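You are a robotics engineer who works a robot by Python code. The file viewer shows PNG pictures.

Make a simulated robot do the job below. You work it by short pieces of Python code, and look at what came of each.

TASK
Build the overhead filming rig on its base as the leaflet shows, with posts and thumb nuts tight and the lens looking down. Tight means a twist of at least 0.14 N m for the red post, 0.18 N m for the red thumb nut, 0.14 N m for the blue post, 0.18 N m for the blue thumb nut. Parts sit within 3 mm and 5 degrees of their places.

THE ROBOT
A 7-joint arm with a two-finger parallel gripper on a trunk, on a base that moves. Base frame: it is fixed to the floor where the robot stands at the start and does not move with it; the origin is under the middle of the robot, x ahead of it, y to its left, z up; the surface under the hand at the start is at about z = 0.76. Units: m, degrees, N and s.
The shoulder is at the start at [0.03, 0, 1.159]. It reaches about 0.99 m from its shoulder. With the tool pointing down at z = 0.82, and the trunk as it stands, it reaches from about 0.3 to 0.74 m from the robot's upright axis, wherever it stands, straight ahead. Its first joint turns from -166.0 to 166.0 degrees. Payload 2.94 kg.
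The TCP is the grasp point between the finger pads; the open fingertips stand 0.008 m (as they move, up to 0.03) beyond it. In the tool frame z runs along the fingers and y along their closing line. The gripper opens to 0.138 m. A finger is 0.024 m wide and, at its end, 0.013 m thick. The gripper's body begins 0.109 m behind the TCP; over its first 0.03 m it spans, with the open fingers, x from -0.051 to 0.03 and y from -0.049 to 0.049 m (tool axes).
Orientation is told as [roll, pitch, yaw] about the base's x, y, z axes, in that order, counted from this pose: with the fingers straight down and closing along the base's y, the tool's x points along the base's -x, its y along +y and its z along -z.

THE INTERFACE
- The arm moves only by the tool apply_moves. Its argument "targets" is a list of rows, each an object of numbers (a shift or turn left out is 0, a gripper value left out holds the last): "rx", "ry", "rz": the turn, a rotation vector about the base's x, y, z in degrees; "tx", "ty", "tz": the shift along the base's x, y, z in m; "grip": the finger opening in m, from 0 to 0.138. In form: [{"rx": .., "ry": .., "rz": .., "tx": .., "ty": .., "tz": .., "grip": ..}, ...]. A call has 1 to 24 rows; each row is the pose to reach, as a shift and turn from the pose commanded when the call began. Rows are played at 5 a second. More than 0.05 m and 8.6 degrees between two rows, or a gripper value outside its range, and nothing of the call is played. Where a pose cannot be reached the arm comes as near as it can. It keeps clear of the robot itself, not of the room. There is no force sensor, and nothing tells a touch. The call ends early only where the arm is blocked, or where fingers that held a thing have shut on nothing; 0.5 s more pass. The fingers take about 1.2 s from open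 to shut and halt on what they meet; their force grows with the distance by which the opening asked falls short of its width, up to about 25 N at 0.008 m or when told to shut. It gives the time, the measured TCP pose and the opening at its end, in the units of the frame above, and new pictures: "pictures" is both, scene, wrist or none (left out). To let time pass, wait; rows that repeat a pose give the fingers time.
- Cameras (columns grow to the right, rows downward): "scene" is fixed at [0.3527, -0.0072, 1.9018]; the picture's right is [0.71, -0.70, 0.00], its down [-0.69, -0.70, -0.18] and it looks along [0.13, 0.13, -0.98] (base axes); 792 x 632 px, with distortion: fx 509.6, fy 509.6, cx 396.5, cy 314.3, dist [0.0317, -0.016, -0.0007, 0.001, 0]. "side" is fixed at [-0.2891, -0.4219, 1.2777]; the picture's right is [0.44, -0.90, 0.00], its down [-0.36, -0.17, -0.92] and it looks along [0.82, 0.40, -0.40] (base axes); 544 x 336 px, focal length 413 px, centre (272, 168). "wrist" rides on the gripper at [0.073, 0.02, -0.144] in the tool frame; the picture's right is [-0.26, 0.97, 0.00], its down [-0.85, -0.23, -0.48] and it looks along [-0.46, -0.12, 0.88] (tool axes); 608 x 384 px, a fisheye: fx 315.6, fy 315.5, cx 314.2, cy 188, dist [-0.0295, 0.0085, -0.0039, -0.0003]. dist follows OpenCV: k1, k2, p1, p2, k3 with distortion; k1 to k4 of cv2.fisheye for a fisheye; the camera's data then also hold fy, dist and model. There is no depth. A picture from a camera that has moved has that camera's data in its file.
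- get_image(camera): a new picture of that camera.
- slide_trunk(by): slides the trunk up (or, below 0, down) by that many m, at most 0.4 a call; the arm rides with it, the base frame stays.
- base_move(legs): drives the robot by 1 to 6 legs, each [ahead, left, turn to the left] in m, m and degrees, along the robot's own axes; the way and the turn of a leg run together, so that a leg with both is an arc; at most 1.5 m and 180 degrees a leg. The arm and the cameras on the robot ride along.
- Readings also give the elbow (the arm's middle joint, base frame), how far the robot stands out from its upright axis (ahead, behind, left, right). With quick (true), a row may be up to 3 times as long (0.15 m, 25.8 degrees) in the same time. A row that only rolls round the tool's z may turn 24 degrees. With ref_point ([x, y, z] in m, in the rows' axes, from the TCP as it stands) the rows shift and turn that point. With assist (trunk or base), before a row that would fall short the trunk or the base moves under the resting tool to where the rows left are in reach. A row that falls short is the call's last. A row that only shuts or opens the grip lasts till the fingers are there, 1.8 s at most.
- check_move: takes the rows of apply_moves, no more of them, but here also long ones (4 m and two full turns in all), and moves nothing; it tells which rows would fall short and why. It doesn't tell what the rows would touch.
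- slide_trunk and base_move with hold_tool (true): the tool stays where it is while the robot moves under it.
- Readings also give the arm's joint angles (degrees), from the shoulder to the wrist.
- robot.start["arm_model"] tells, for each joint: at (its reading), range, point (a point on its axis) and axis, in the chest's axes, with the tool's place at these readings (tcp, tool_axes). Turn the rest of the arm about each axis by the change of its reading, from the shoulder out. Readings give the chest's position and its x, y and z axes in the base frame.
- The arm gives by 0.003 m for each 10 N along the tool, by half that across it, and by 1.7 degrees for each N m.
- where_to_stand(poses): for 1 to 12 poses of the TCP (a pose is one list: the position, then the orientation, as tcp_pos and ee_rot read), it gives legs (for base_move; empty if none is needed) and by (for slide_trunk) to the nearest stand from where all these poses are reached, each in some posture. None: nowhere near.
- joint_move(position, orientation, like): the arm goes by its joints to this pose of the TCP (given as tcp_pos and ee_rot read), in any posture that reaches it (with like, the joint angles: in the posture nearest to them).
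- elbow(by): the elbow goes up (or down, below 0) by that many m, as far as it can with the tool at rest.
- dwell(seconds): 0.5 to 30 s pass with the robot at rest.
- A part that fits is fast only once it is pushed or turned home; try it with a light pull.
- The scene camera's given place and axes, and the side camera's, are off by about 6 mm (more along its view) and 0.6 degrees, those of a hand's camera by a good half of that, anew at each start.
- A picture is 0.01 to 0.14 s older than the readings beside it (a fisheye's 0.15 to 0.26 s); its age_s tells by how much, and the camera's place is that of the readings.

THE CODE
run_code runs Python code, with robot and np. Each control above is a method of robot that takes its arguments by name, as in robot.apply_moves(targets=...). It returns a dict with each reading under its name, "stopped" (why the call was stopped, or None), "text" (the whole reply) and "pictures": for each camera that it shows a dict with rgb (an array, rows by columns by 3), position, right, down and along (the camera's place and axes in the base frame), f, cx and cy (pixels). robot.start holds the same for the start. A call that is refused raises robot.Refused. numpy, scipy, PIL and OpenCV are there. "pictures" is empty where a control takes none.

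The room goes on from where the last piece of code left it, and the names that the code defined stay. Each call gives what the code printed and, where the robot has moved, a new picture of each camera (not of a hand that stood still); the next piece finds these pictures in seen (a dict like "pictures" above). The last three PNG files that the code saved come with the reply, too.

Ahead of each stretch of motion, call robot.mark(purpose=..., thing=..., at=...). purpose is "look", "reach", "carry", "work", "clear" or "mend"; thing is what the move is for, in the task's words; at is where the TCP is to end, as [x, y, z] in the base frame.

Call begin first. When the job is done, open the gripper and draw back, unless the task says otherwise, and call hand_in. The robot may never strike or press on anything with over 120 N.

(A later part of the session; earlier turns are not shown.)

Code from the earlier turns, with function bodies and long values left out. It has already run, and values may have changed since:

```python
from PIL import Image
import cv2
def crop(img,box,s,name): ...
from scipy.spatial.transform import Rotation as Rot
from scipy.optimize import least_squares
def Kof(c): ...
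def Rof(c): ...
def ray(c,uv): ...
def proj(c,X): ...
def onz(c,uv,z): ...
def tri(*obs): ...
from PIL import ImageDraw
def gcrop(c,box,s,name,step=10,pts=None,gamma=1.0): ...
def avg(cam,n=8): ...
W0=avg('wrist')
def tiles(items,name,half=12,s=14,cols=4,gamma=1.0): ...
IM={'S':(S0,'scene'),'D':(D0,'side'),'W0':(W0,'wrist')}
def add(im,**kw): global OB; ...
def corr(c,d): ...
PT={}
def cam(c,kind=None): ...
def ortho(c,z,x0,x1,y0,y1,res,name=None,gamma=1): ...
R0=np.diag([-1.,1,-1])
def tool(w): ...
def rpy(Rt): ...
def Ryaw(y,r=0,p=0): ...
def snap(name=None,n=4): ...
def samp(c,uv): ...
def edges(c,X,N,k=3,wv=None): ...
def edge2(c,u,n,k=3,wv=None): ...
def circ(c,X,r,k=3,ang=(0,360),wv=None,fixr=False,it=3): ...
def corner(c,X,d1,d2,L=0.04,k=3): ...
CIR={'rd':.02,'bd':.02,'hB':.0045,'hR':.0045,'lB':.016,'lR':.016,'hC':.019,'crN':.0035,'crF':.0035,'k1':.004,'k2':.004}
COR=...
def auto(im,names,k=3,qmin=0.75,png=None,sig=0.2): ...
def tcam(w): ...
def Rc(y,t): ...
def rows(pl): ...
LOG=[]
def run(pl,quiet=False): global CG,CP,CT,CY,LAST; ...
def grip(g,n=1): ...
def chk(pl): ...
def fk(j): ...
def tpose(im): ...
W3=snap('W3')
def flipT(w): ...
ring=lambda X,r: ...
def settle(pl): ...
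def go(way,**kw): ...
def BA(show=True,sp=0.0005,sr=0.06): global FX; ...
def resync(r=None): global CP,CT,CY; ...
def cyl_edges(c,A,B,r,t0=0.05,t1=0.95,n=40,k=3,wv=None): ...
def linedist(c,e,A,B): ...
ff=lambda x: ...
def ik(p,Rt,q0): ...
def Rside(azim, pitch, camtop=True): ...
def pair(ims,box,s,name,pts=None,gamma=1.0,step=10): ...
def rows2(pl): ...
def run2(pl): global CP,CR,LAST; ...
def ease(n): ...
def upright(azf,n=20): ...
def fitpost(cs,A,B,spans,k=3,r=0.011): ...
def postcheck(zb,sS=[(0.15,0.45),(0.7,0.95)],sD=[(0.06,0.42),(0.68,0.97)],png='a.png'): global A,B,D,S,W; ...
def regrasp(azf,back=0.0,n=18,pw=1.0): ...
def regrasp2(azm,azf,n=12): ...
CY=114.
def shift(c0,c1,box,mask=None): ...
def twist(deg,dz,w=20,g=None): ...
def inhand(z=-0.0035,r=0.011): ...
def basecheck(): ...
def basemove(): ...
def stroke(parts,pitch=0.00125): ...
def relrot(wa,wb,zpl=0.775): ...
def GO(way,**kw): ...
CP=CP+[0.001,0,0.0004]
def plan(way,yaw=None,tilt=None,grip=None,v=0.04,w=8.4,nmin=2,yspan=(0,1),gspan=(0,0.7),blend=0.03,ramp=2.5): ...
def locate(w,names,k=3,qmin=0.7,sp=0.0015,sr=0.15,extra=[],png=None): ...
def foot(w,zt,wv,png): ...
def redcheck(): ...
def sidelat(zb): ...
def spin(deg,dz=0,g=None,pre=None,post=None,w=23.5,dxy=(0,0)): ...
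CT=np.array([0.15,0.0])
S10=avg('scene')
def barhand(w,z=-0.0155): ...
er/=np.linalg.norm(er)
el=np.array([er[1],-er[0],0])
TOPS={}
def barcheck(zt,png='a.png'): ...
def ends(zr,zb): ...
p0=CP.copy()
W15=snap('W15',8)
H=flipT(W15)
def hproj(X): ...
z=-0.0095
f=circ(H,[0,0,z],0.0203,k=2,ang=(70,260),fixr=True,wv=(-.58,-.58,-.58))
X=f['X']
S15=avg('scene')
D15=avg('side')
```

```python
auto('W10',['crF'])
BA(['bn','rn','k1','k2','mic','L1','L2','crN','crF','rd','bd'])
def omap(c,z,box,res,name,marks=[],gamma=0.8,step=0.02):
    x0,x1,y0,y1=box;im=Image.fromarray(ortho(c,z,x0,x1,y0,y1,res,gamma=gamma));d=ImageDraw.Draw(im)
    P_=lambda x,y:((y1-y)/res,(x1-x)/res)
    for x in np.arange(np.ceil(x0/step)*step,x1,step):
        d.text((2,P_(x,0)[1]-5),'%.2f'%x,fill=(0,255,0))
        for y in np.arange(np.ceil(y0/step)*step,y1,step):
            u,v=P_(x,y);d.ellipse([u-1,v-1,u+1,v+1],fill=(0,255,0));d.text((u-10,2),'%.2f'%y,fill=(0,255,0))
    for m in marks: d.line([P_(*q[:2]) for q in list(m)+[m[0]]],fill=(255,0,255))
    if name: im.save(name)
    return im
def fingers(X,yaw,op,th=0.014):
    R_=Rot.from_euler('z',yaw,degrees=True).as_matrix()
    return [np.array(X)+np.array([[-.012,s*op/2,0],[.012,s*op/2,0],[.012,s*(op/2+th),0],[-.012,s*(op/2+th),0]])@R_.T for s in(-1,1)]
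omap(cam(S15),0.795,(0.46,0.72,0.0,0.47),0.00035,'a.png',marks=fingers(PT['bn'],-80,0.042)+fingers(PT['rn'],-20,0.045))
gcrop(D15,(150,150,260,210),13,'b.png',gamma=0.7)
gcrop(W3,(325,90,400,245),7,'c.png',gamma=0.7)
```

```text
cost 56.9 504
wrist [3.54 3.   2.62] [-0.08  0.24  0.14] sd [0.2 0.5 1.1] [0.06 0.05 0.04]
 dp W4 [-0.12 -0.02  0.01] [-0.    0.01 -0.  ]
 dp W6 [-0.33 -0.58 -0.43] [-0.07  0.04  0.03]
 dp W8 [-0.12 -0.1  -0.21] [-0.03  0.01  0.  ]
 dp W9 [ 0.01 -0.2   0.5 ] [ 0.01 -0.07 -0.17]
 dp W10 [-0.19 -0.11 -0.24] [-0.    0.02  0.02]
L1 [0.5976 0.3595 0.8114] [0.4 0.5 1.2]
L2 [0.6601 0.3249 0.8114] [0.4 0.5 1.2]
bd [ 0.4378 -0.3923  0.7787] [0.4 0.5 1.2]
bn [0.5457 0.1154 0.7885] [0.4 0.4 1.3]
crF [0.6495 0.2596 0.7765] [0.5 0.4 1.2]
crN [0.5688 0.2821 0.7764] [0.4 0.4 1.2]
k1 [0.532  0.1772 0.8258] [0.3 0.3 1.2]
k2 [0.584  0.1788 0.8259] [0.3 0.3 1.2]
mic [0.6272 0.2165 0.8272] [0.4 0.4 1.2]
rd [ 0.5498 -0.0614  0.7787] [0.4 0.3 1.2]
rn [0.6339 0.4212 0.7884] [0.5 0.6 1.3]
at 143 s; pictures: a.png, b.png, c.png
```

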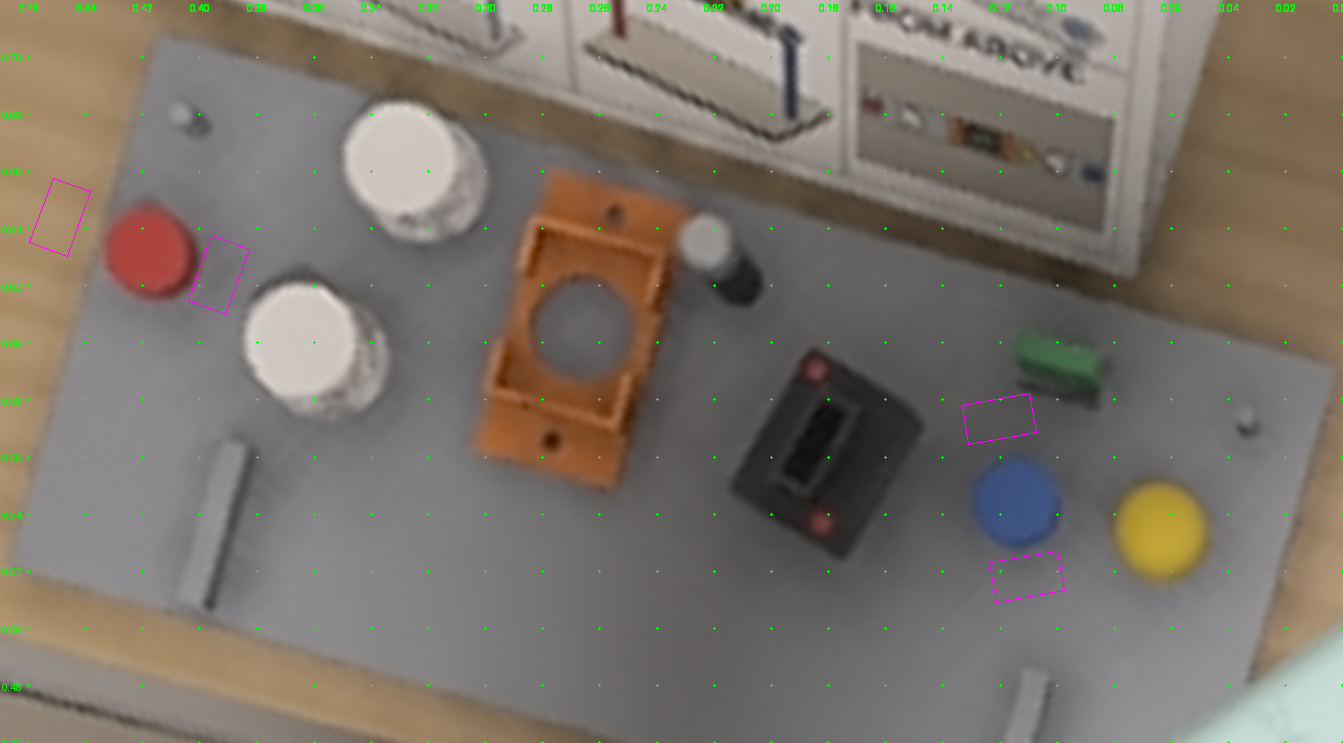

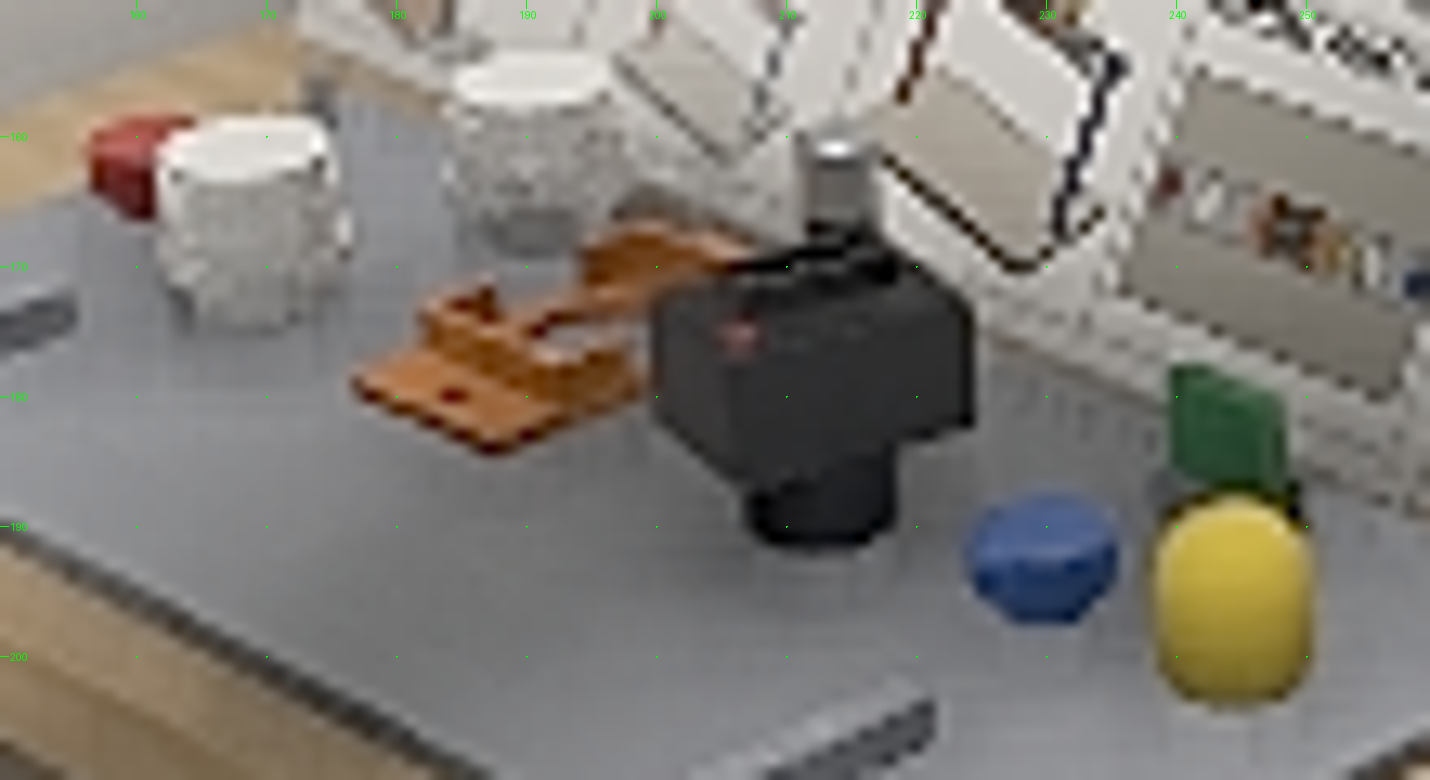

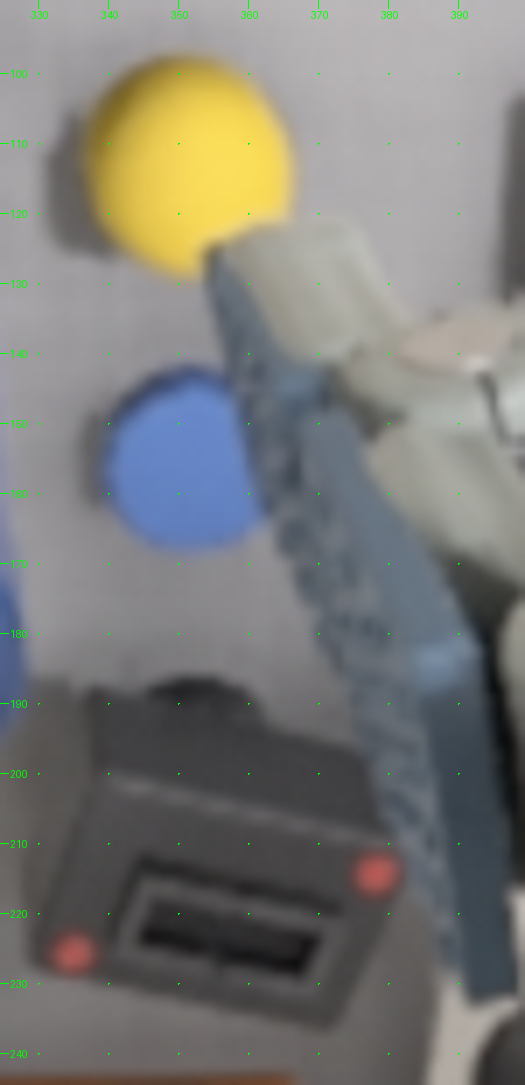

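```python
STUD={'rd':np.array([0.5495,-0.0624]),'bd':np.array([0.4378,-0.3935])}
for n in('rd','bd'):
    X=PT[n]+[0,0,0.22];f=circ(cam(S10),X,0.011,k=1.5);TOPS[n]=f['X']
rn=PT['rn'];robot.mark(purpose='reach',thing='red thumb nut',at=[rn[0],rn[1],0.804])
GO([[CP[0],CP[1],1.072],[0.56,0.06,1.072],[rn[0],rn[1],0.92],[rn[0],rn[1],0.804]],yaw=10,grip=0.046,gspan=(0.15,1),v=0.049,yspan=(0.12,0.85),ramp=3)
W16=snap('W16')
def nut(w,z=-0.016,png='b.png'):
    H=flipT(w);f=circ(H,[0,0,z],0.015,k=5);print('nut in hand',(f['X']*1000).round(2),round(f['r']*1000,2),round(f['q'],2))
    gcrop(w,(250,110,370,215),9,png,pts=f['e'],gamma=0.8);return f
f=nut(W16)
c,p,Rt=locate(W16,['L1','L2','crN','crF','mic','k1','k2'],extra=[('rn',f['uv'])]);print(R0@Rt.T@(rn-p))
```

```text
23 rows
t 148.1 cmd [0.6339 0.4212 0.804 ] 10.0 err cam [0.3 0.1 0.7] [-0.22 -0.02 -0.13] read [ 0.   0.2 -0.4] [-0.1, -0.1, 9.9] open 0.0463 j [-31.5, 63.2, -7.1, 70.8, 8.6, 46.6, 12.3] trunk 0.075
tool [0.6341 0.4213 0.8047] [-0.22  0.02  9.87]
nut in hand [ -0.85   1.23 -16.  ] 14.89 0.53
locate ['rn', 'crN'] rms 0.06 tool [0.6342 0.4203 0.806 ] err [ 0.4 -0.9  2. ] [-0.33 -0.01 -0.  ]
[-0.0002  0.001  -0.0176]
at 148 s; pictures: scene, wrist, side, b.png
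```

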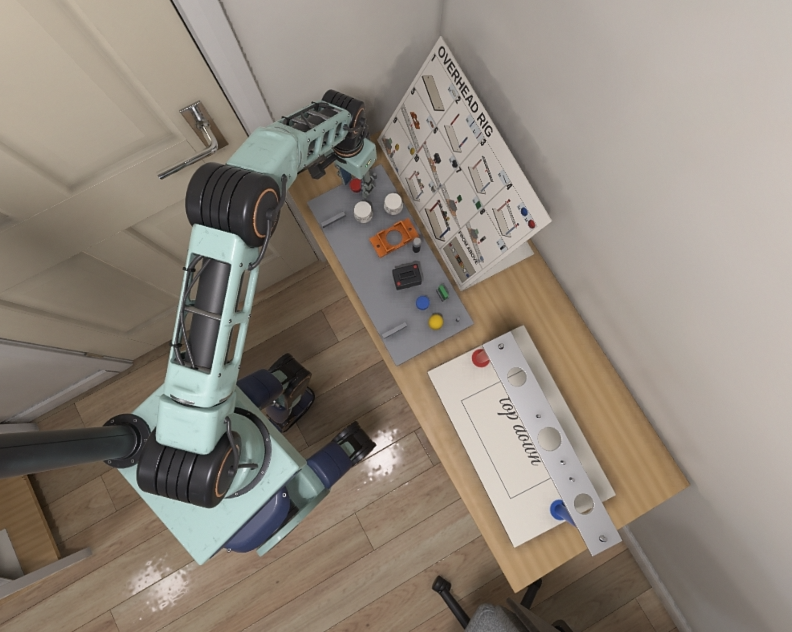

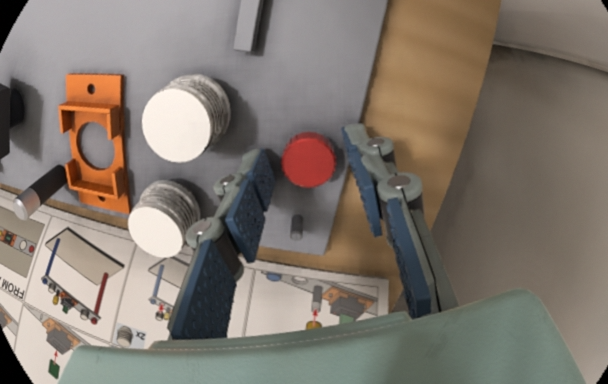

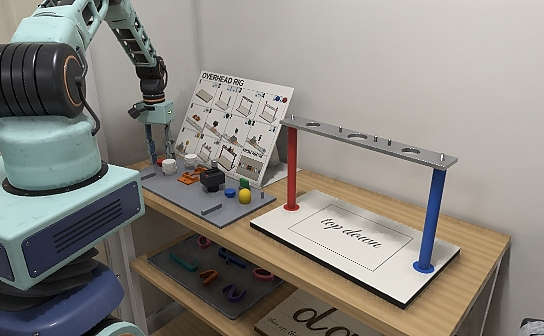

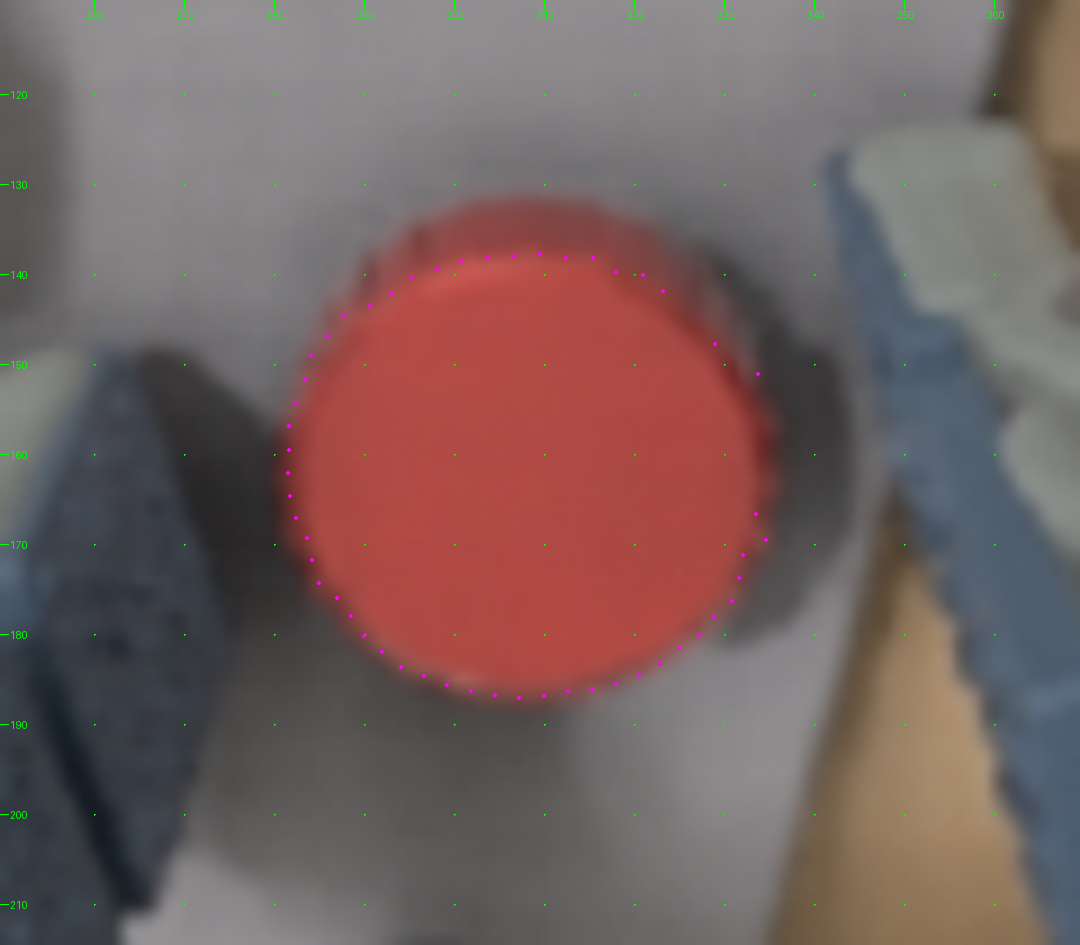

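```python
S16=avg('scene',10);D16=avg('side',10);IM['S16']=(S16,'scene');IM['D16']=(D16,'side')
def hand2w(v): return Rot.from_euler('z',CY,degrees=True).apply(np.array(v,float))
t=CP+hand2w([-0.0002,0.0009,0])
run([(t,CY,CT,0.038),(t,CY,CT,0.0)])
W17=snap('W17');f=nut(W17)
CIR.update(L1=0.0197,L2=0.0197,crN=0.0034,crF=0.0034,mic=0.009)
c,p,Rt=locate(W17,['L1','L2','crN','crF','mic','k1','k2'],png='a.png',qmin=0.6);print(R0@Rt.T@(rn-p))
robot.mark(purpose='carry',thing='red thumb nut',at=[*STUD['rd'],1.044])
run([(t+[0,0,d],CY,CT,0.0) for d in(0.003,0.011,0.021,0.028)]);f=nut(avg('wrist',4))
```

```text
t 149.1 cmd [0.6335 0.422  0.804 ] 10.0 err cam [ 0.4 -0.4  0.9] [-0.2  -0.04 -0.14] read [-0.  -0.2 -0.2] [-0.1, -0.1, 9.9] open 0.0301 j [-31.5, 63.1, -7.1, 70.8, 8.6, 46.6, 12.4] trunk 0.075
tool [0.6339 0.4216 0.8049] [-0.2   0.    9.86]
nut in hand [ -0.33   0.02 -16.  ] 15.05 0.55
locate ['L1', 'L2', 'crN', 'mic'] rms 0.14 tool [0.6346 0.4214 0.8047] err [ 1.1 -0.6  0.7] [-0.21  0.04 -0.07]
[-0.0007 -0.0001 -0.0163]
t 150.4 cmd [0.6335 0.422  0.832 ] 10.0 err cam [-0.4  0.1  1.1] [-0.08 -0.05 -0.01] read [ 2.  -0.9 -0.4] [-0.1, -0.1, 9.9] open 0.0301 j [-32.6, 60.1, -8.9, 71.9, 10.1, 48.8, 11.4] trunk 0.075
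nut in hand [ -0.46   0.47 -16.  ] 14.79 0.53
at 150 s; pictures: scene, wrist, side, a.png, b.png
```

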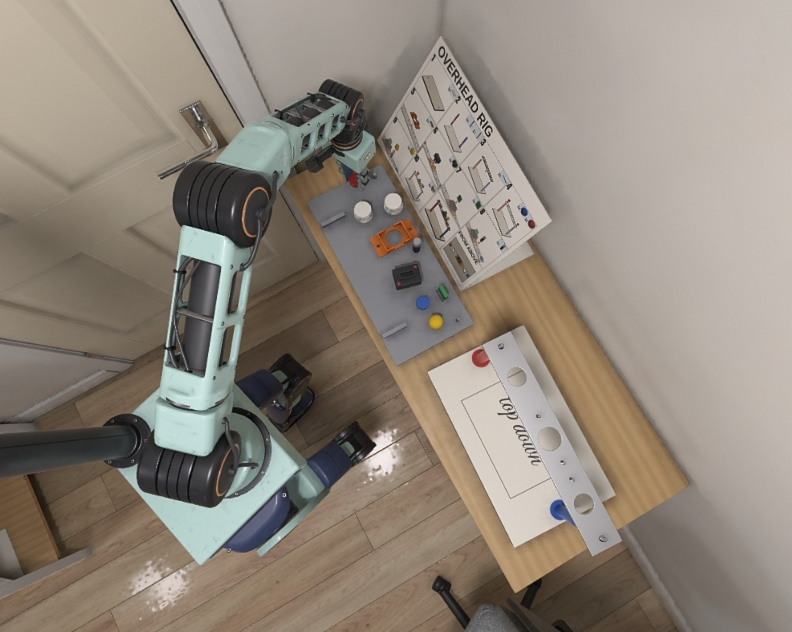

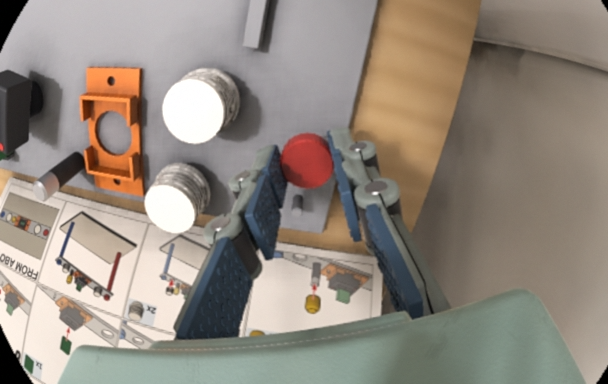

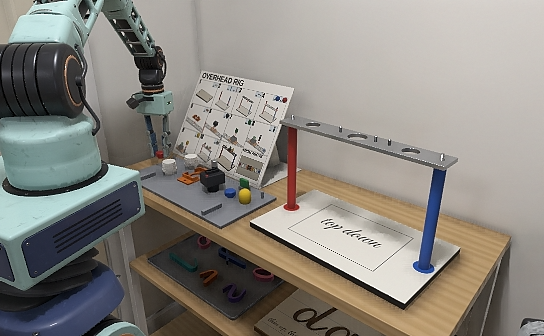

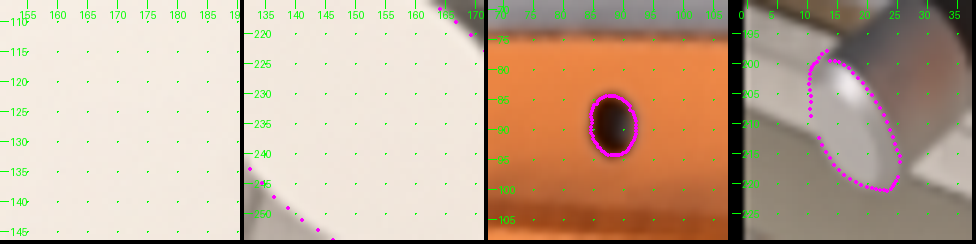

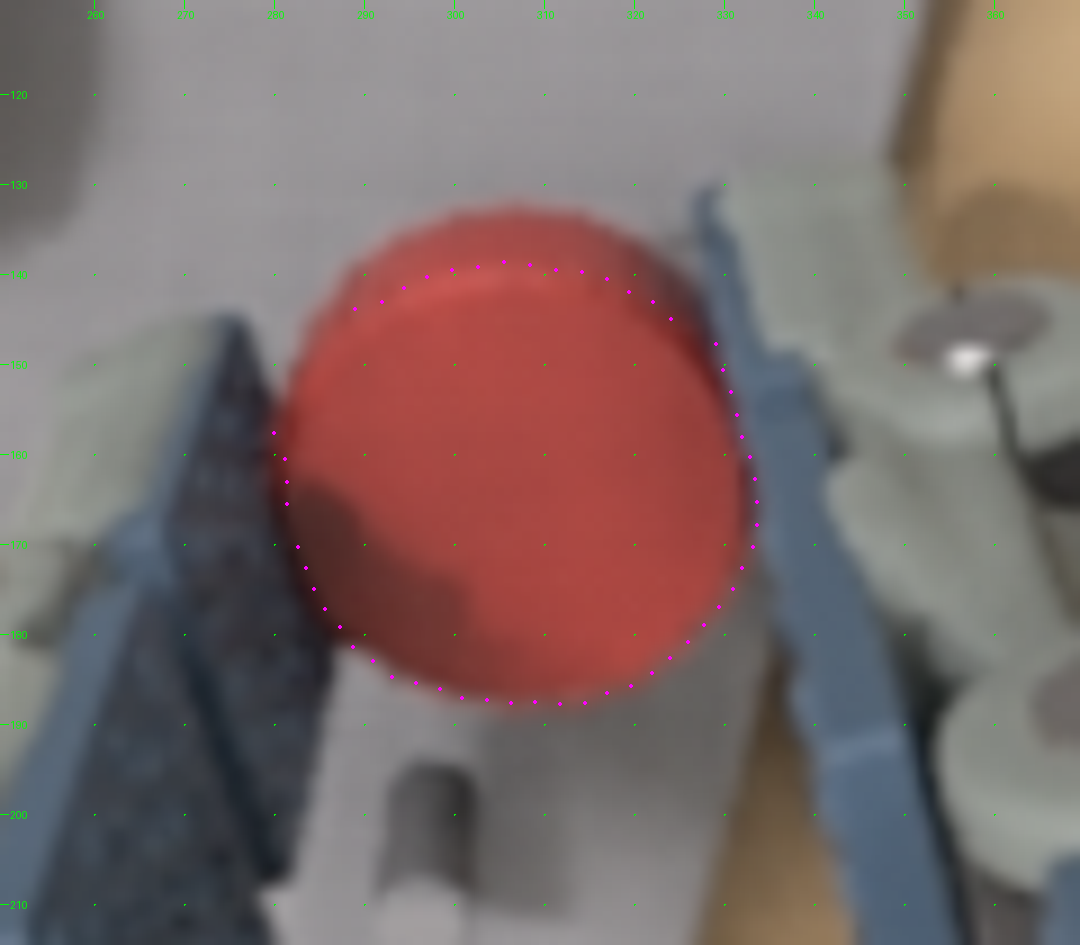

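```python
ZB=1.006;RC=(PT['rd']+PT['bd'])/2;RC[2]=ZB
BM={'BRN':(.1925,-.028),'BRF':(.1925,.028),'BBN':(-.1925,-.028),'BBF':(-.1925,.028),'BlR':(.116,0),'BlB':(-.116,0),'BhC':(0,0)}
for k,(a,l) in BM.items(): PT[k]=RC+er*(a-0.0008)+el*(l-0.0005)
CIR.update(BlR=0.0163,BlB=0.0163,BhC=0.02);COR.update(BRN=('BRF','BBN'),BRF=('BRN','BBF'),BBN=('BBF','BRN'),BBF=('BBN','BRF'))
S=cam(S16);m=(TOPS['rd']+TOPS['bd'])/2
for k in BM:
    f=circ(S,PT[k],CIR[k],2) if k in CIR else corner(S,PT[k],PT[COR[k][0]]-PT[k],PT[COR[k][1]]-PT[k],k=2)
    print(k,round((f['X']-m)@er*1000,2),round((f['X']-m)@el*1000,2),round(f['q'],2))
print([((TOPS[n]-m)@er*1000,(TOPS[n]-m)@el*1000) for n in TOPS],m-RC)
s=STUD['rd']
GO([[CP[0]-0.01,CP[1]-0.02,0.93],[0.57,0.07,1.085],[s[0],s[1],1.085],[s[0],s[1],1.058]],yaw=155,grip=0.0,v=0.04,ramp=4)
W18=snap('W18');f=nut(W18)
c,p,Rt=locate(W18,['BRN','BRF','BlR','BhC','cFL','cNL','k1','k2','bn','L1','L2','crN'],png='a.png',qmin=0.6)
print('nut - stud',(p+Rt@R0@np.array([f['X'][0],f['X'][1],-0.034])-PT['rd'])*1000)
D=cam(avg('side'));gcrop(D,(275,92,310,130),18,'c.png',step=5,pts=proj(D,ring([*PT['rd'][:2],CP[2]-0.034],0.009)))
```

```text
BRN 190.87 -28.31 0.9
BRF 190.86 27.99 0.97
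BBN -192.75 -28.51 1.0
BBF -192.82 27.28 1.0
BlR 114.84 -0.35 0.93
BlB -116.77 -0.57 0.87
BhC -0.93 -0.85 0.97
[(np.float64(174.56757004752538), np.float64(-0.006353568543850661)), (np.float64(-174.56757004752538), np.float64(0.006353568543906172))] [-0.0011  0.0001 -0.0073]
21 rows
t 155.0 cmd [ 0.5495 -0.0624  1.058 ] 155.0 err cam [-0.4 -0.5  0.3] [-0.26 -0.12  0.08] read [ 1.2 -1.2 -0.8] [0.3, 0.2, 155.2] open 0.0301 j [35.0, 25.1, 14.8, 95.1, -7.4, 60.5, -173.0] trunk 0.075
tool [ 0.5491 -0.0629  1.0583] [  0.19   0.22 155.08]
nut in hand [  0.45   0.19 -16.  ] 14.31 0.65
locate ['BRF', 'BlR', 'BhC', 'cFL', 'k1', 'k2', 'bn', 'L1', 'L2', 'crN'] rms 0.51 tool [ 0.5486 -0.0626  1.0584] err [-0.9 -0.2  0.4] [-0.21 -0.39 -0.02]
nut - stud [ -1.478   -1.3547 245.713 ]
at 155 s; pictures: scene, wrist, side, b.png, a.png, c.png
```

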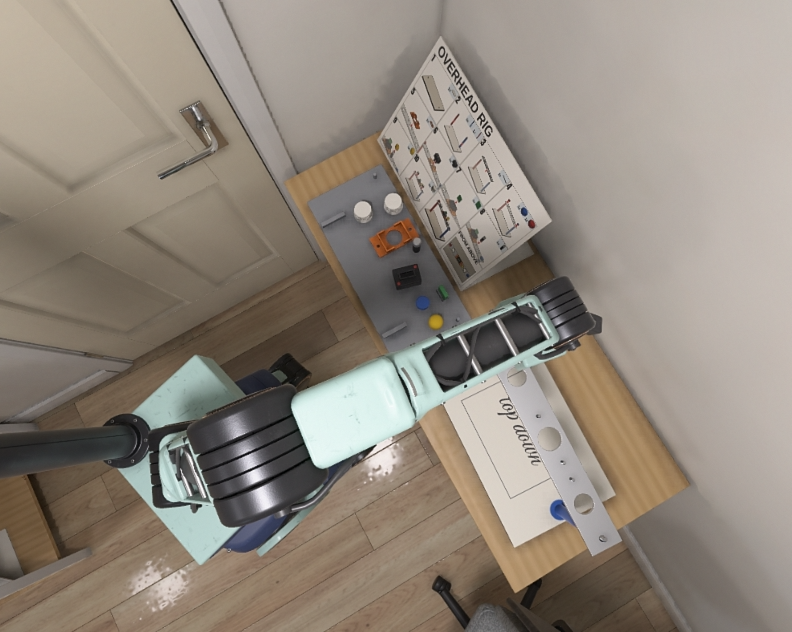

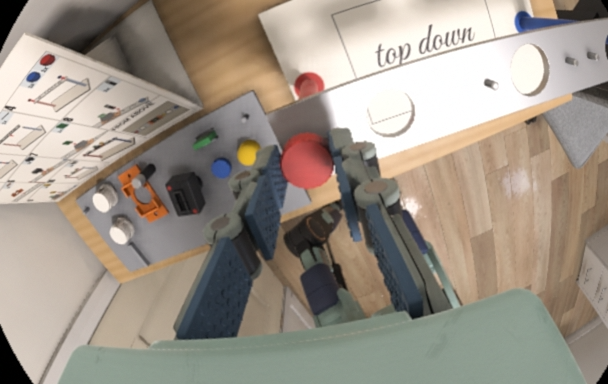

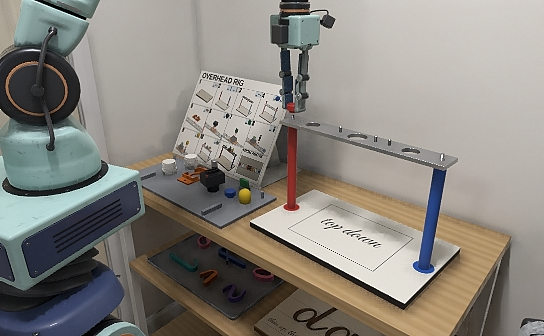

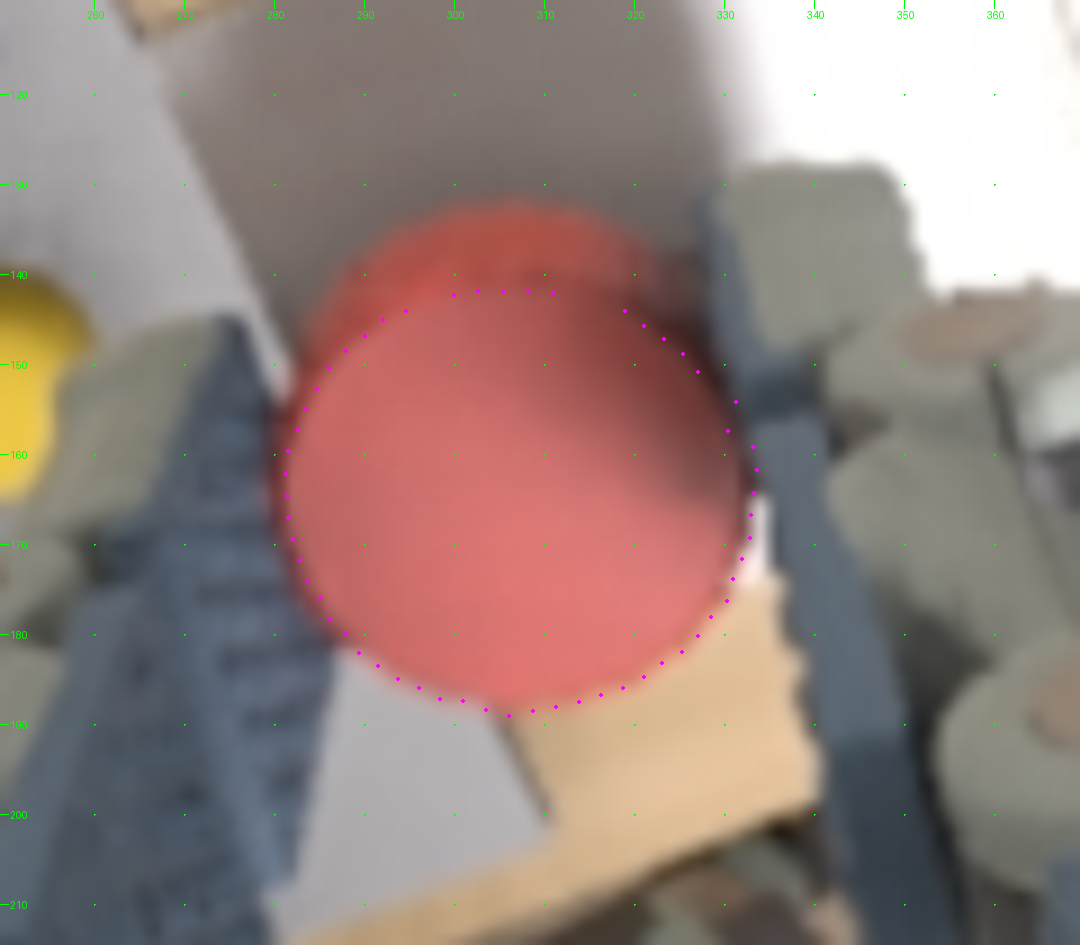

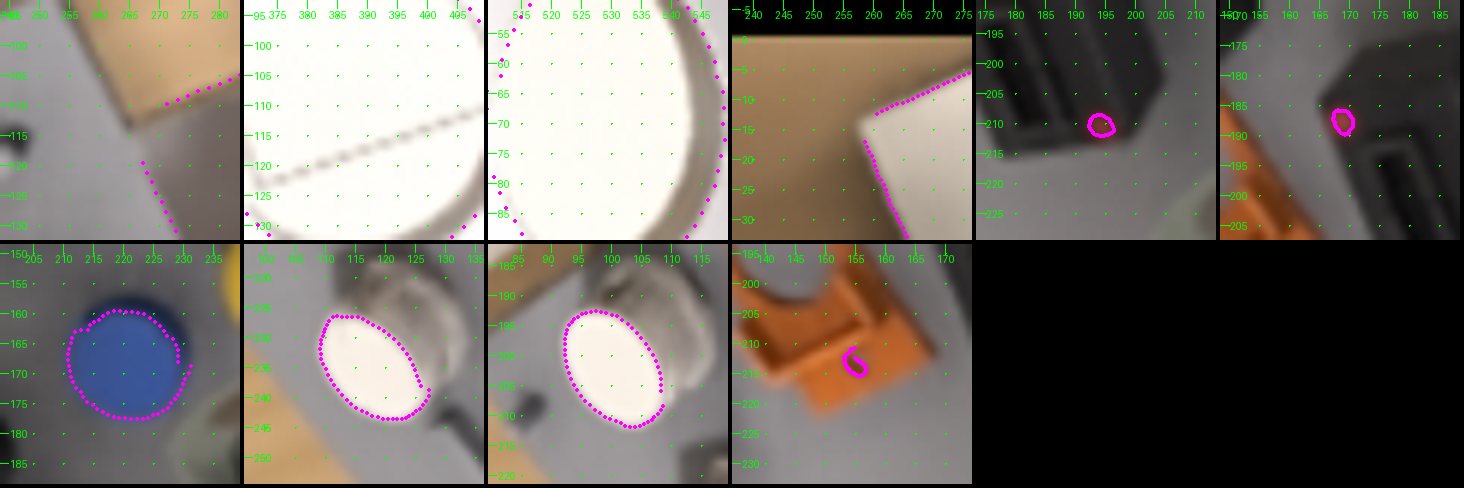

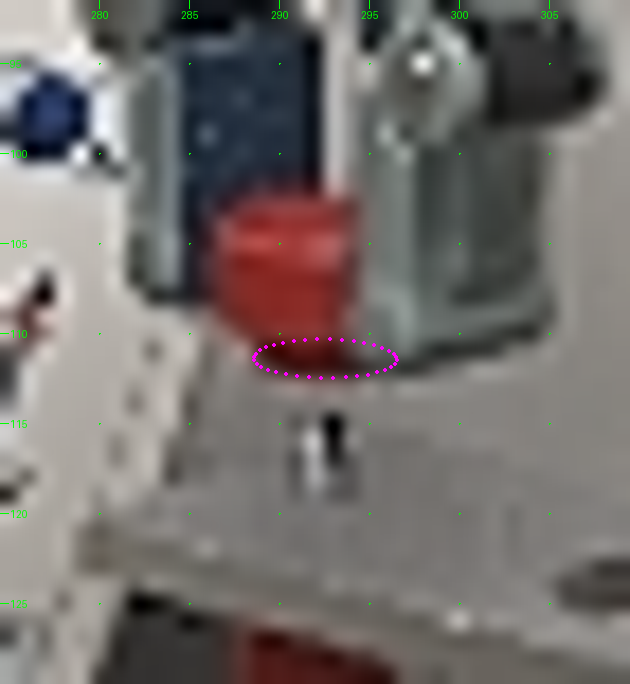

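```python
def barpose(w,zh=None,png='a.png',feat=None,k=3):
    # hand pose in the bar's frame (origin centre hole, x=el, y=er, z up), from edges of the bar
    p,Rt=tool(w);Rb=np.array([el,er,[0,0,1.]]);O=RC-er*0.0009-el*0.0005
    c=cam(w);c=dict(c);c['position']=Rb@(c['position']-O)
    for kk in('right','down','along'): c[kk]=Rb@c[kk]
    x=np.zeros(6)
    for it in range(3):
        cc=corr(c,x);G=[]
        def vis(X):
            Y=(X-cc['position'])@Rof(cc).T;u=proj(cc,X);ok=(Y[:,2]>0.05)&(u[:,0]>25)&(u[:,0]<585)&(u[:,1]>4)&(u[:,1]<300)
            ui=np.clip(u.round().astype(int),0,[607,383]);return ok&(MASK[ui[:,1],ui[:,0]]==0)
        a=np.radians(np.arange(0,360,6));N=np.c_[np.cos(a),np.sin(a),0*a];kk=k if it==0 else 1.5
        for y,r in((.116,.0163),(-.116,.0163),(0,.02)):
            if y in SKIP: continue
            X=np.array([0,y,0])+r*N;ok=vis(X)&((N@(cc['position']-[0,y,0]))>-0.01)
            if ok.sum()>3: G.append(('c',(y,r),edges(cc,X[ok],N[ok],kk)))
        for sx in(-1,1):
            X=np.c_[np.full(120,sx*.028),np.linspace(-.188,.188,120),np.zeros(120)];ok=vis(X)
            if ok.sum()>3 and sx*cc['position'][0]<0.028+0.3: G.append(('x',sx*.028,edges(cc,X[ok],np.tile([sx,0,0.],(ok.sum(),1)),kk)))
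            X=np.c_[np.linspace(-.025,.025,25),np.full(25,sx*.1922),np.zeros(25)];ok=vis(X)
            if ok.sum()>3: G.append(('y',sx*.1922,edges(cc,X[ok],np.tile([0,sx,0.],(ok.sum(),1)),kk)))
        G=[g for g in G if len(g[2])>2]
        def parts(x):
            cc=corr(c,x);r=[]
            for t,v,e in G:
                Q=onz(cc,e,0.);px=np.linalg.norm(Q-cc['position'],axis=1)/315
                r.append((np.hypot(Q[:,0],Q[:,1]-v[0])-v[1] if t=='c' else Q[:,0]-v if t=='x' else Q[:,1]-v)/px)
            return r
        s=least_squares(lambda x:np.concatenate(parts(x)+[x[:3]/0.002,x[3:]/np.radians(0.15)]),x,loss='soft_l1',f_scale=0.5,x_scale=1e-3);x=s.x
    cc=corr(c,x);p2,R2=tool(corr(cam(w),x));T_=tcam(w)
    Rh=Rof(cc).T@Rof(T_);ph=cc['position']-Rh@T_['position']
    print('bar edges',[(g[0],g[1],len(g[2]),round(float(np.median(r)),2)) for g,r in zip(G,parts(x))])
    print('TCP in bar frame (lat,along,z) mm',(ph*1000).round(2),'reading',(Rb@(p-O)*1000).round(2),'tilt',np.degrees(Rh[:2,2]).round(2),'yaw',np.degrees(np.arctan2(-Rh[1,0],-Rh[0,0])).round(2))
    if png: gcrop(w,(60,0,608,310),2.6,png,step=0,pts=np.vstack([g[2] for g in G]))
    return ph,Rh@R0,cc
def setmask(op,held=None):
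    global MASK
    MASK=np.zeros((384,608),np.uint8);H=flipT(W0)
    for sg in(-1,1):
        for z0,z1,y0,y1 in((-0.032,0.0,op/2-0.002,op/2+0.016),(-0.005,0.06,op/2-0.002,op/2+0.024),(0.05,0.105,min(op/2,0.015),op/2+0.022)):
            P_=np.array([[x,sg*y,z] for x in(-.015,.015) for y in(y0,y1) for z in(z0,z1)])
            cv2.fillConvexPoly(MASK,cv2.convexHull(proj(H,P_).astype(np.int32)),255)
    if held is not None: cv2.fillConvexPoly(MASK,cv2.convexHull(proj(H,np.array(held)).astype(np.int32)),255)
    MASK=cv2.dilate(MASK,np.ones((5,5),np.uint8))
SKIP=[]
setmask(0.03,np.vstack([ring([0,0,-.016],.015),ring([0,0,-.026],.015)]))
ph,Rh,cc=barpose(W18)
print('nut in bar',(ph+Rh@[-0.0002,0.0002,-0.034])*1000,'stud at (0.2,175.8)')
```

```text
bar edges [('c', (0.116, 0.0163), 7, 0.54), ('c', (0, 0.02), 26, -0.14), ('x', -0.028, 60, 0.11), ('x', 0.028, 80, -0.04), ('y', 0.1922, 6, 0.16)]
TCP in bar frame (lat,along,z) mm [  0.57 174.31  53.07] reading [  0.21 173.9   52.25] tilt [ 0.15 -0.27] yaw 173.74
nut in bar [  0.8316 173.9295  19.0759] stud at (0.2,175.8)
at 155 s; pictures: a.png
```

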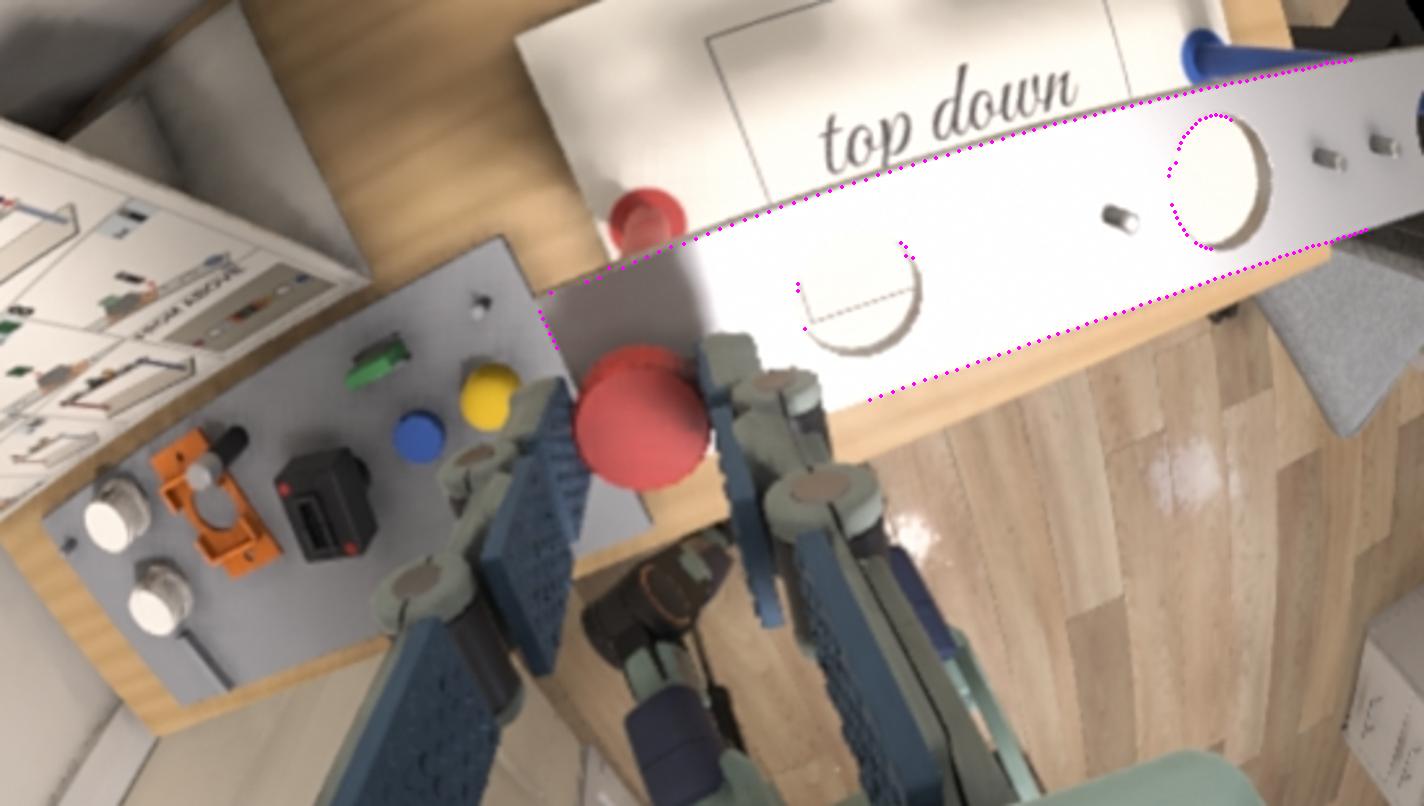

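```python
def zerr(): return 0.5*(LOG[-1][2][2]+LOG[-1][4][2])-CP[2]
p0=CP+er*0.0014-el*0.0002;y=CY-1
run([(p0+[0,0,d],y,CT,0.0) for d in(-0.001,-0.003,-0.006,-0.0085,-0.010,-0.0103)])
print('zerr',zerr())
w=avg('wrist',4);ph,Rh,cc=barpose(w);f=nut(w)
D=cam(avg('side'));gcrop(D,(275,92,310,130),18,'c.png',step=5)
```

```text
t 156.3 cmd [ 0.5498 -0.061   1.0477] 154.0 err cam [ 1.1 -0.6  0.7] [-0.41 -0.18 -0.02] read [ 1.1 -1.  -0.9] [0.2, 0.2, 154.1] open 0.0301 j [34.6, 25.7, 14.5, 95.9, -7.6, 59.1, -171.7] trunk 0.075
zerr -0.00011506079995160512
bar edges [('c', (0.116, 0.0163), 16, 0.39), ('c', (0, 0.02), 29, -0.22), ('x', -0.028, 56, 0.2), ('x', 0.028, 79, -0.17), ('y', 0.1922, 4, 0.93)]
TCP in bar frame (lat,along,z) mm [  0.88 176.76  43.  ] reading [  1.5  175.65  42.37] tilt [-0.17 -0.22] yaw 172.83
nut in hand [  0.33   0.15 -16.  ] 14.27 0.63
at 156 s; pictures: scene, wrist, side, a.png, b.png, c.png
```

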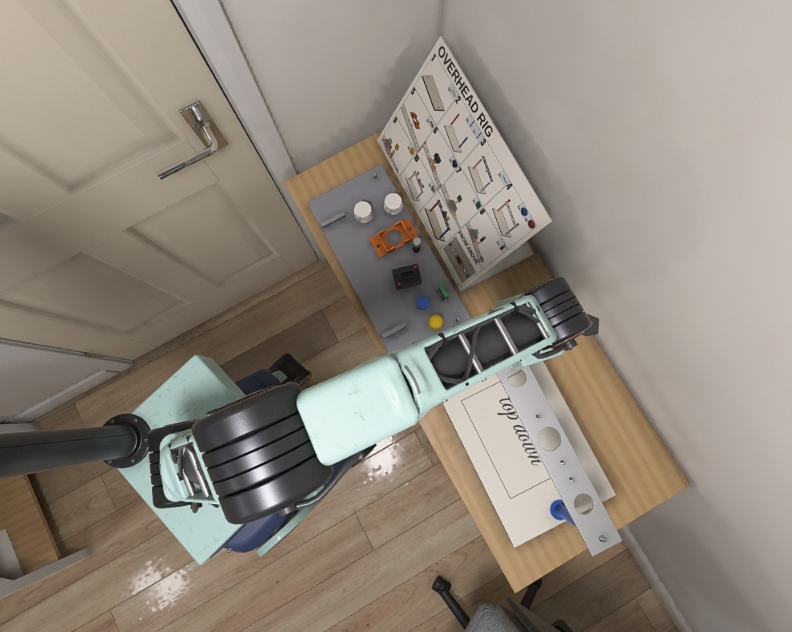

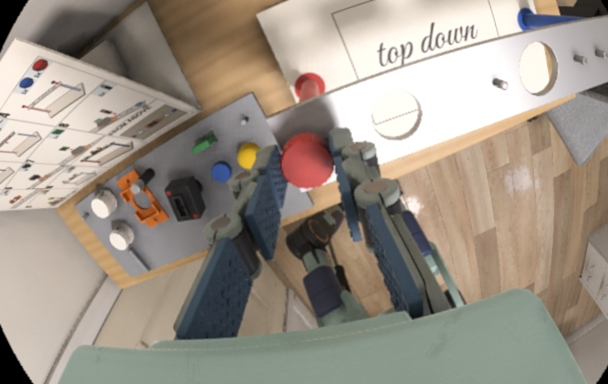

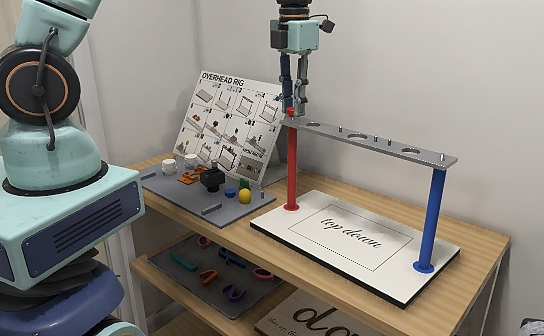

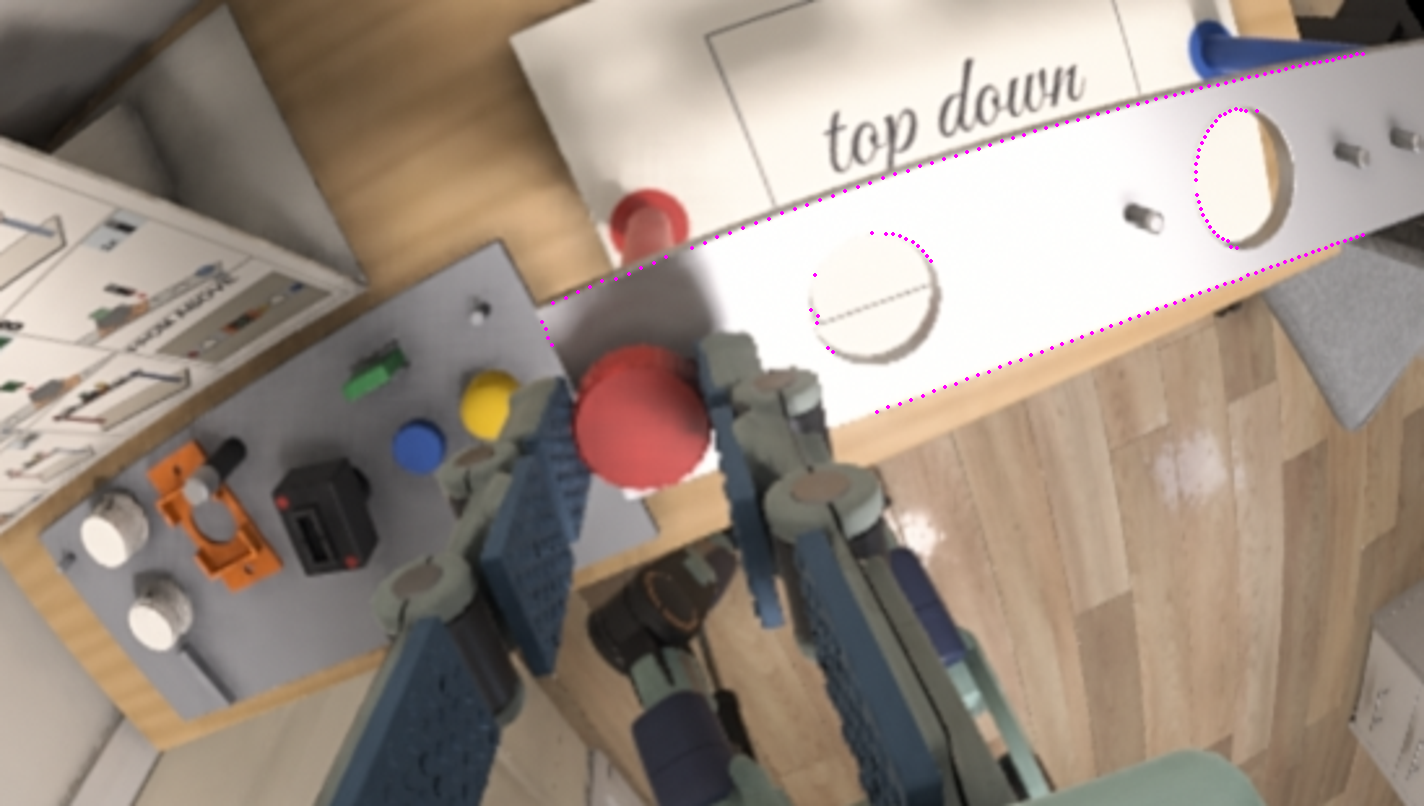

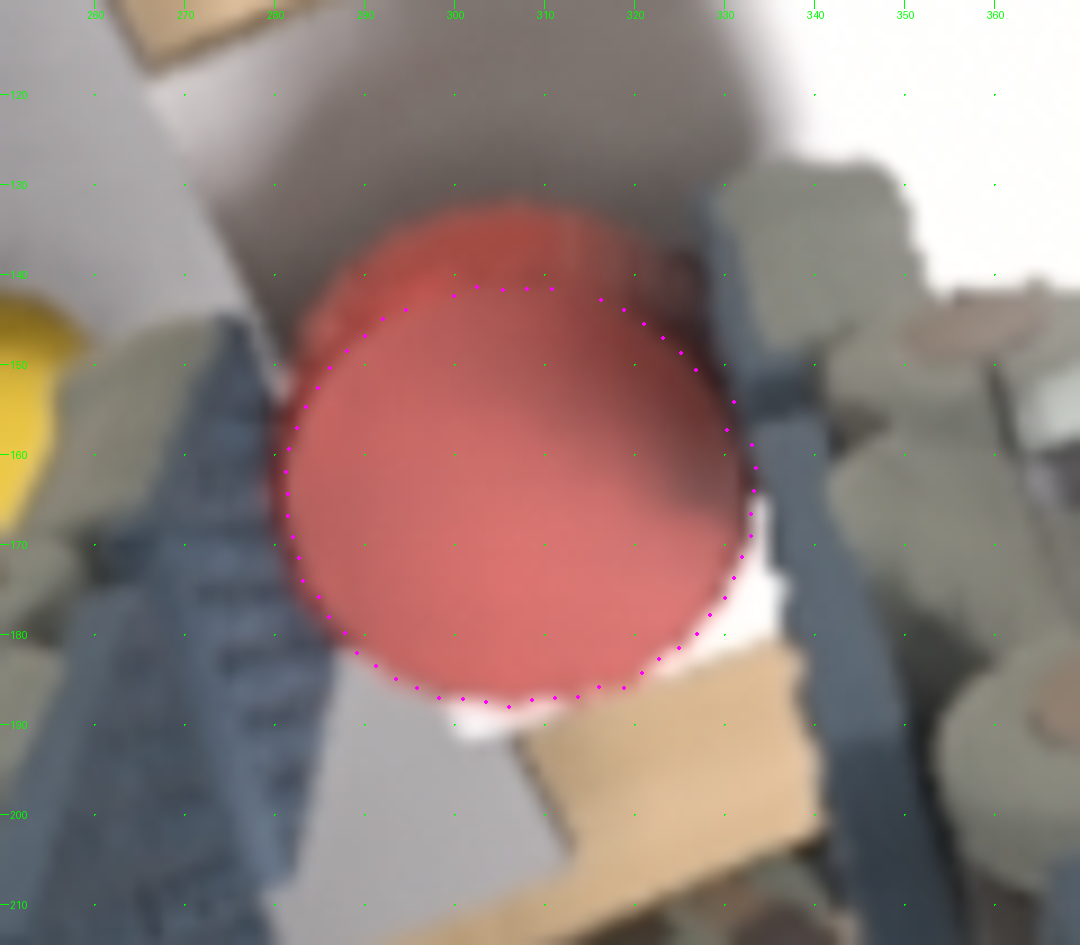

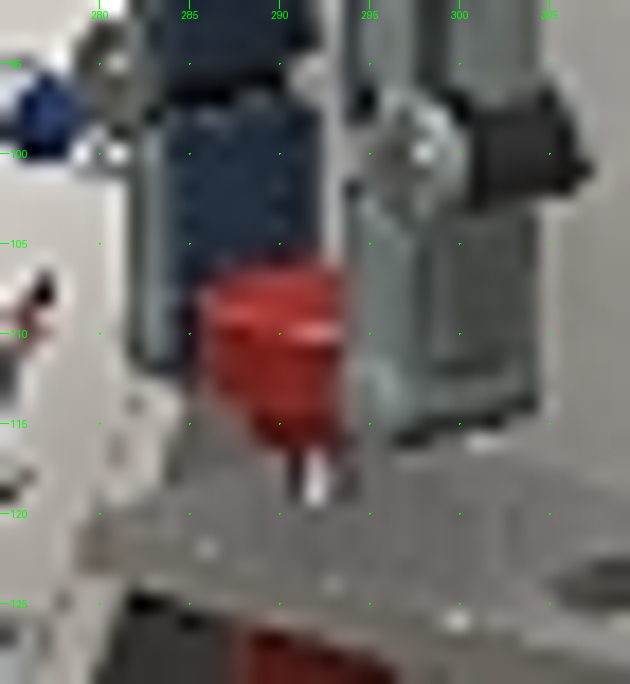

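```python
robot.mark(purpose='work',thing='red thumb nut',at=[*STUD['rd'],1.04])
p0=CP-er*0.0006-el*0.0004
run([(p0+[0,0,d],CY,CT,0.0) for d in(-0.002,-0.0037,-0.0042)]);print('zerr',zerr())
Dn0=avg('side')
if zerr()>0.0006:
    spin(-360,-0.0003);print('zerr',zerr(),basemove())
w=avg('wrist',4);f=nut(w);Dn1=avg('side');pair([Dn0,Dn1],(275,92,310,130),16,'c.png',step=5)
```

```text
t 157.0 cmd [ 0.5492 -0.0614  1.0435] 154.0 err cam [-0.7  0.7  3.3] [-0.17 -0.19 -0.01] read [1.6 1.5 0.2] [0.1, 0.3, 154.1] open 0.0301 j [34.8, 25.9, 14.5, 96.2, -7.5, 58.6, -171.8] trunk 0.075
zerr 0.0017327330686247588
t 160.8 cmd [ 0.5492 -0.0614  1.0432] -206.0 err cam [-1.   1.4  0.7] [ 0.21 -0.21  0.01] read [0.2 0.2 0.7] [-0.2, 0.2, 154.1] open 0.0301 j [-17.3, 38.2, -58.8, 96.1, 35.6, 66.3, 154.9] trunk 0.075
zerr 0.000690126911827349 [0.04 0.16 0.03]
nut in hand [  0.15   0.11 -16.  ] 14.2 0.67
at 161 s; pictures: scene, wrist, side, b.png, c.png
```

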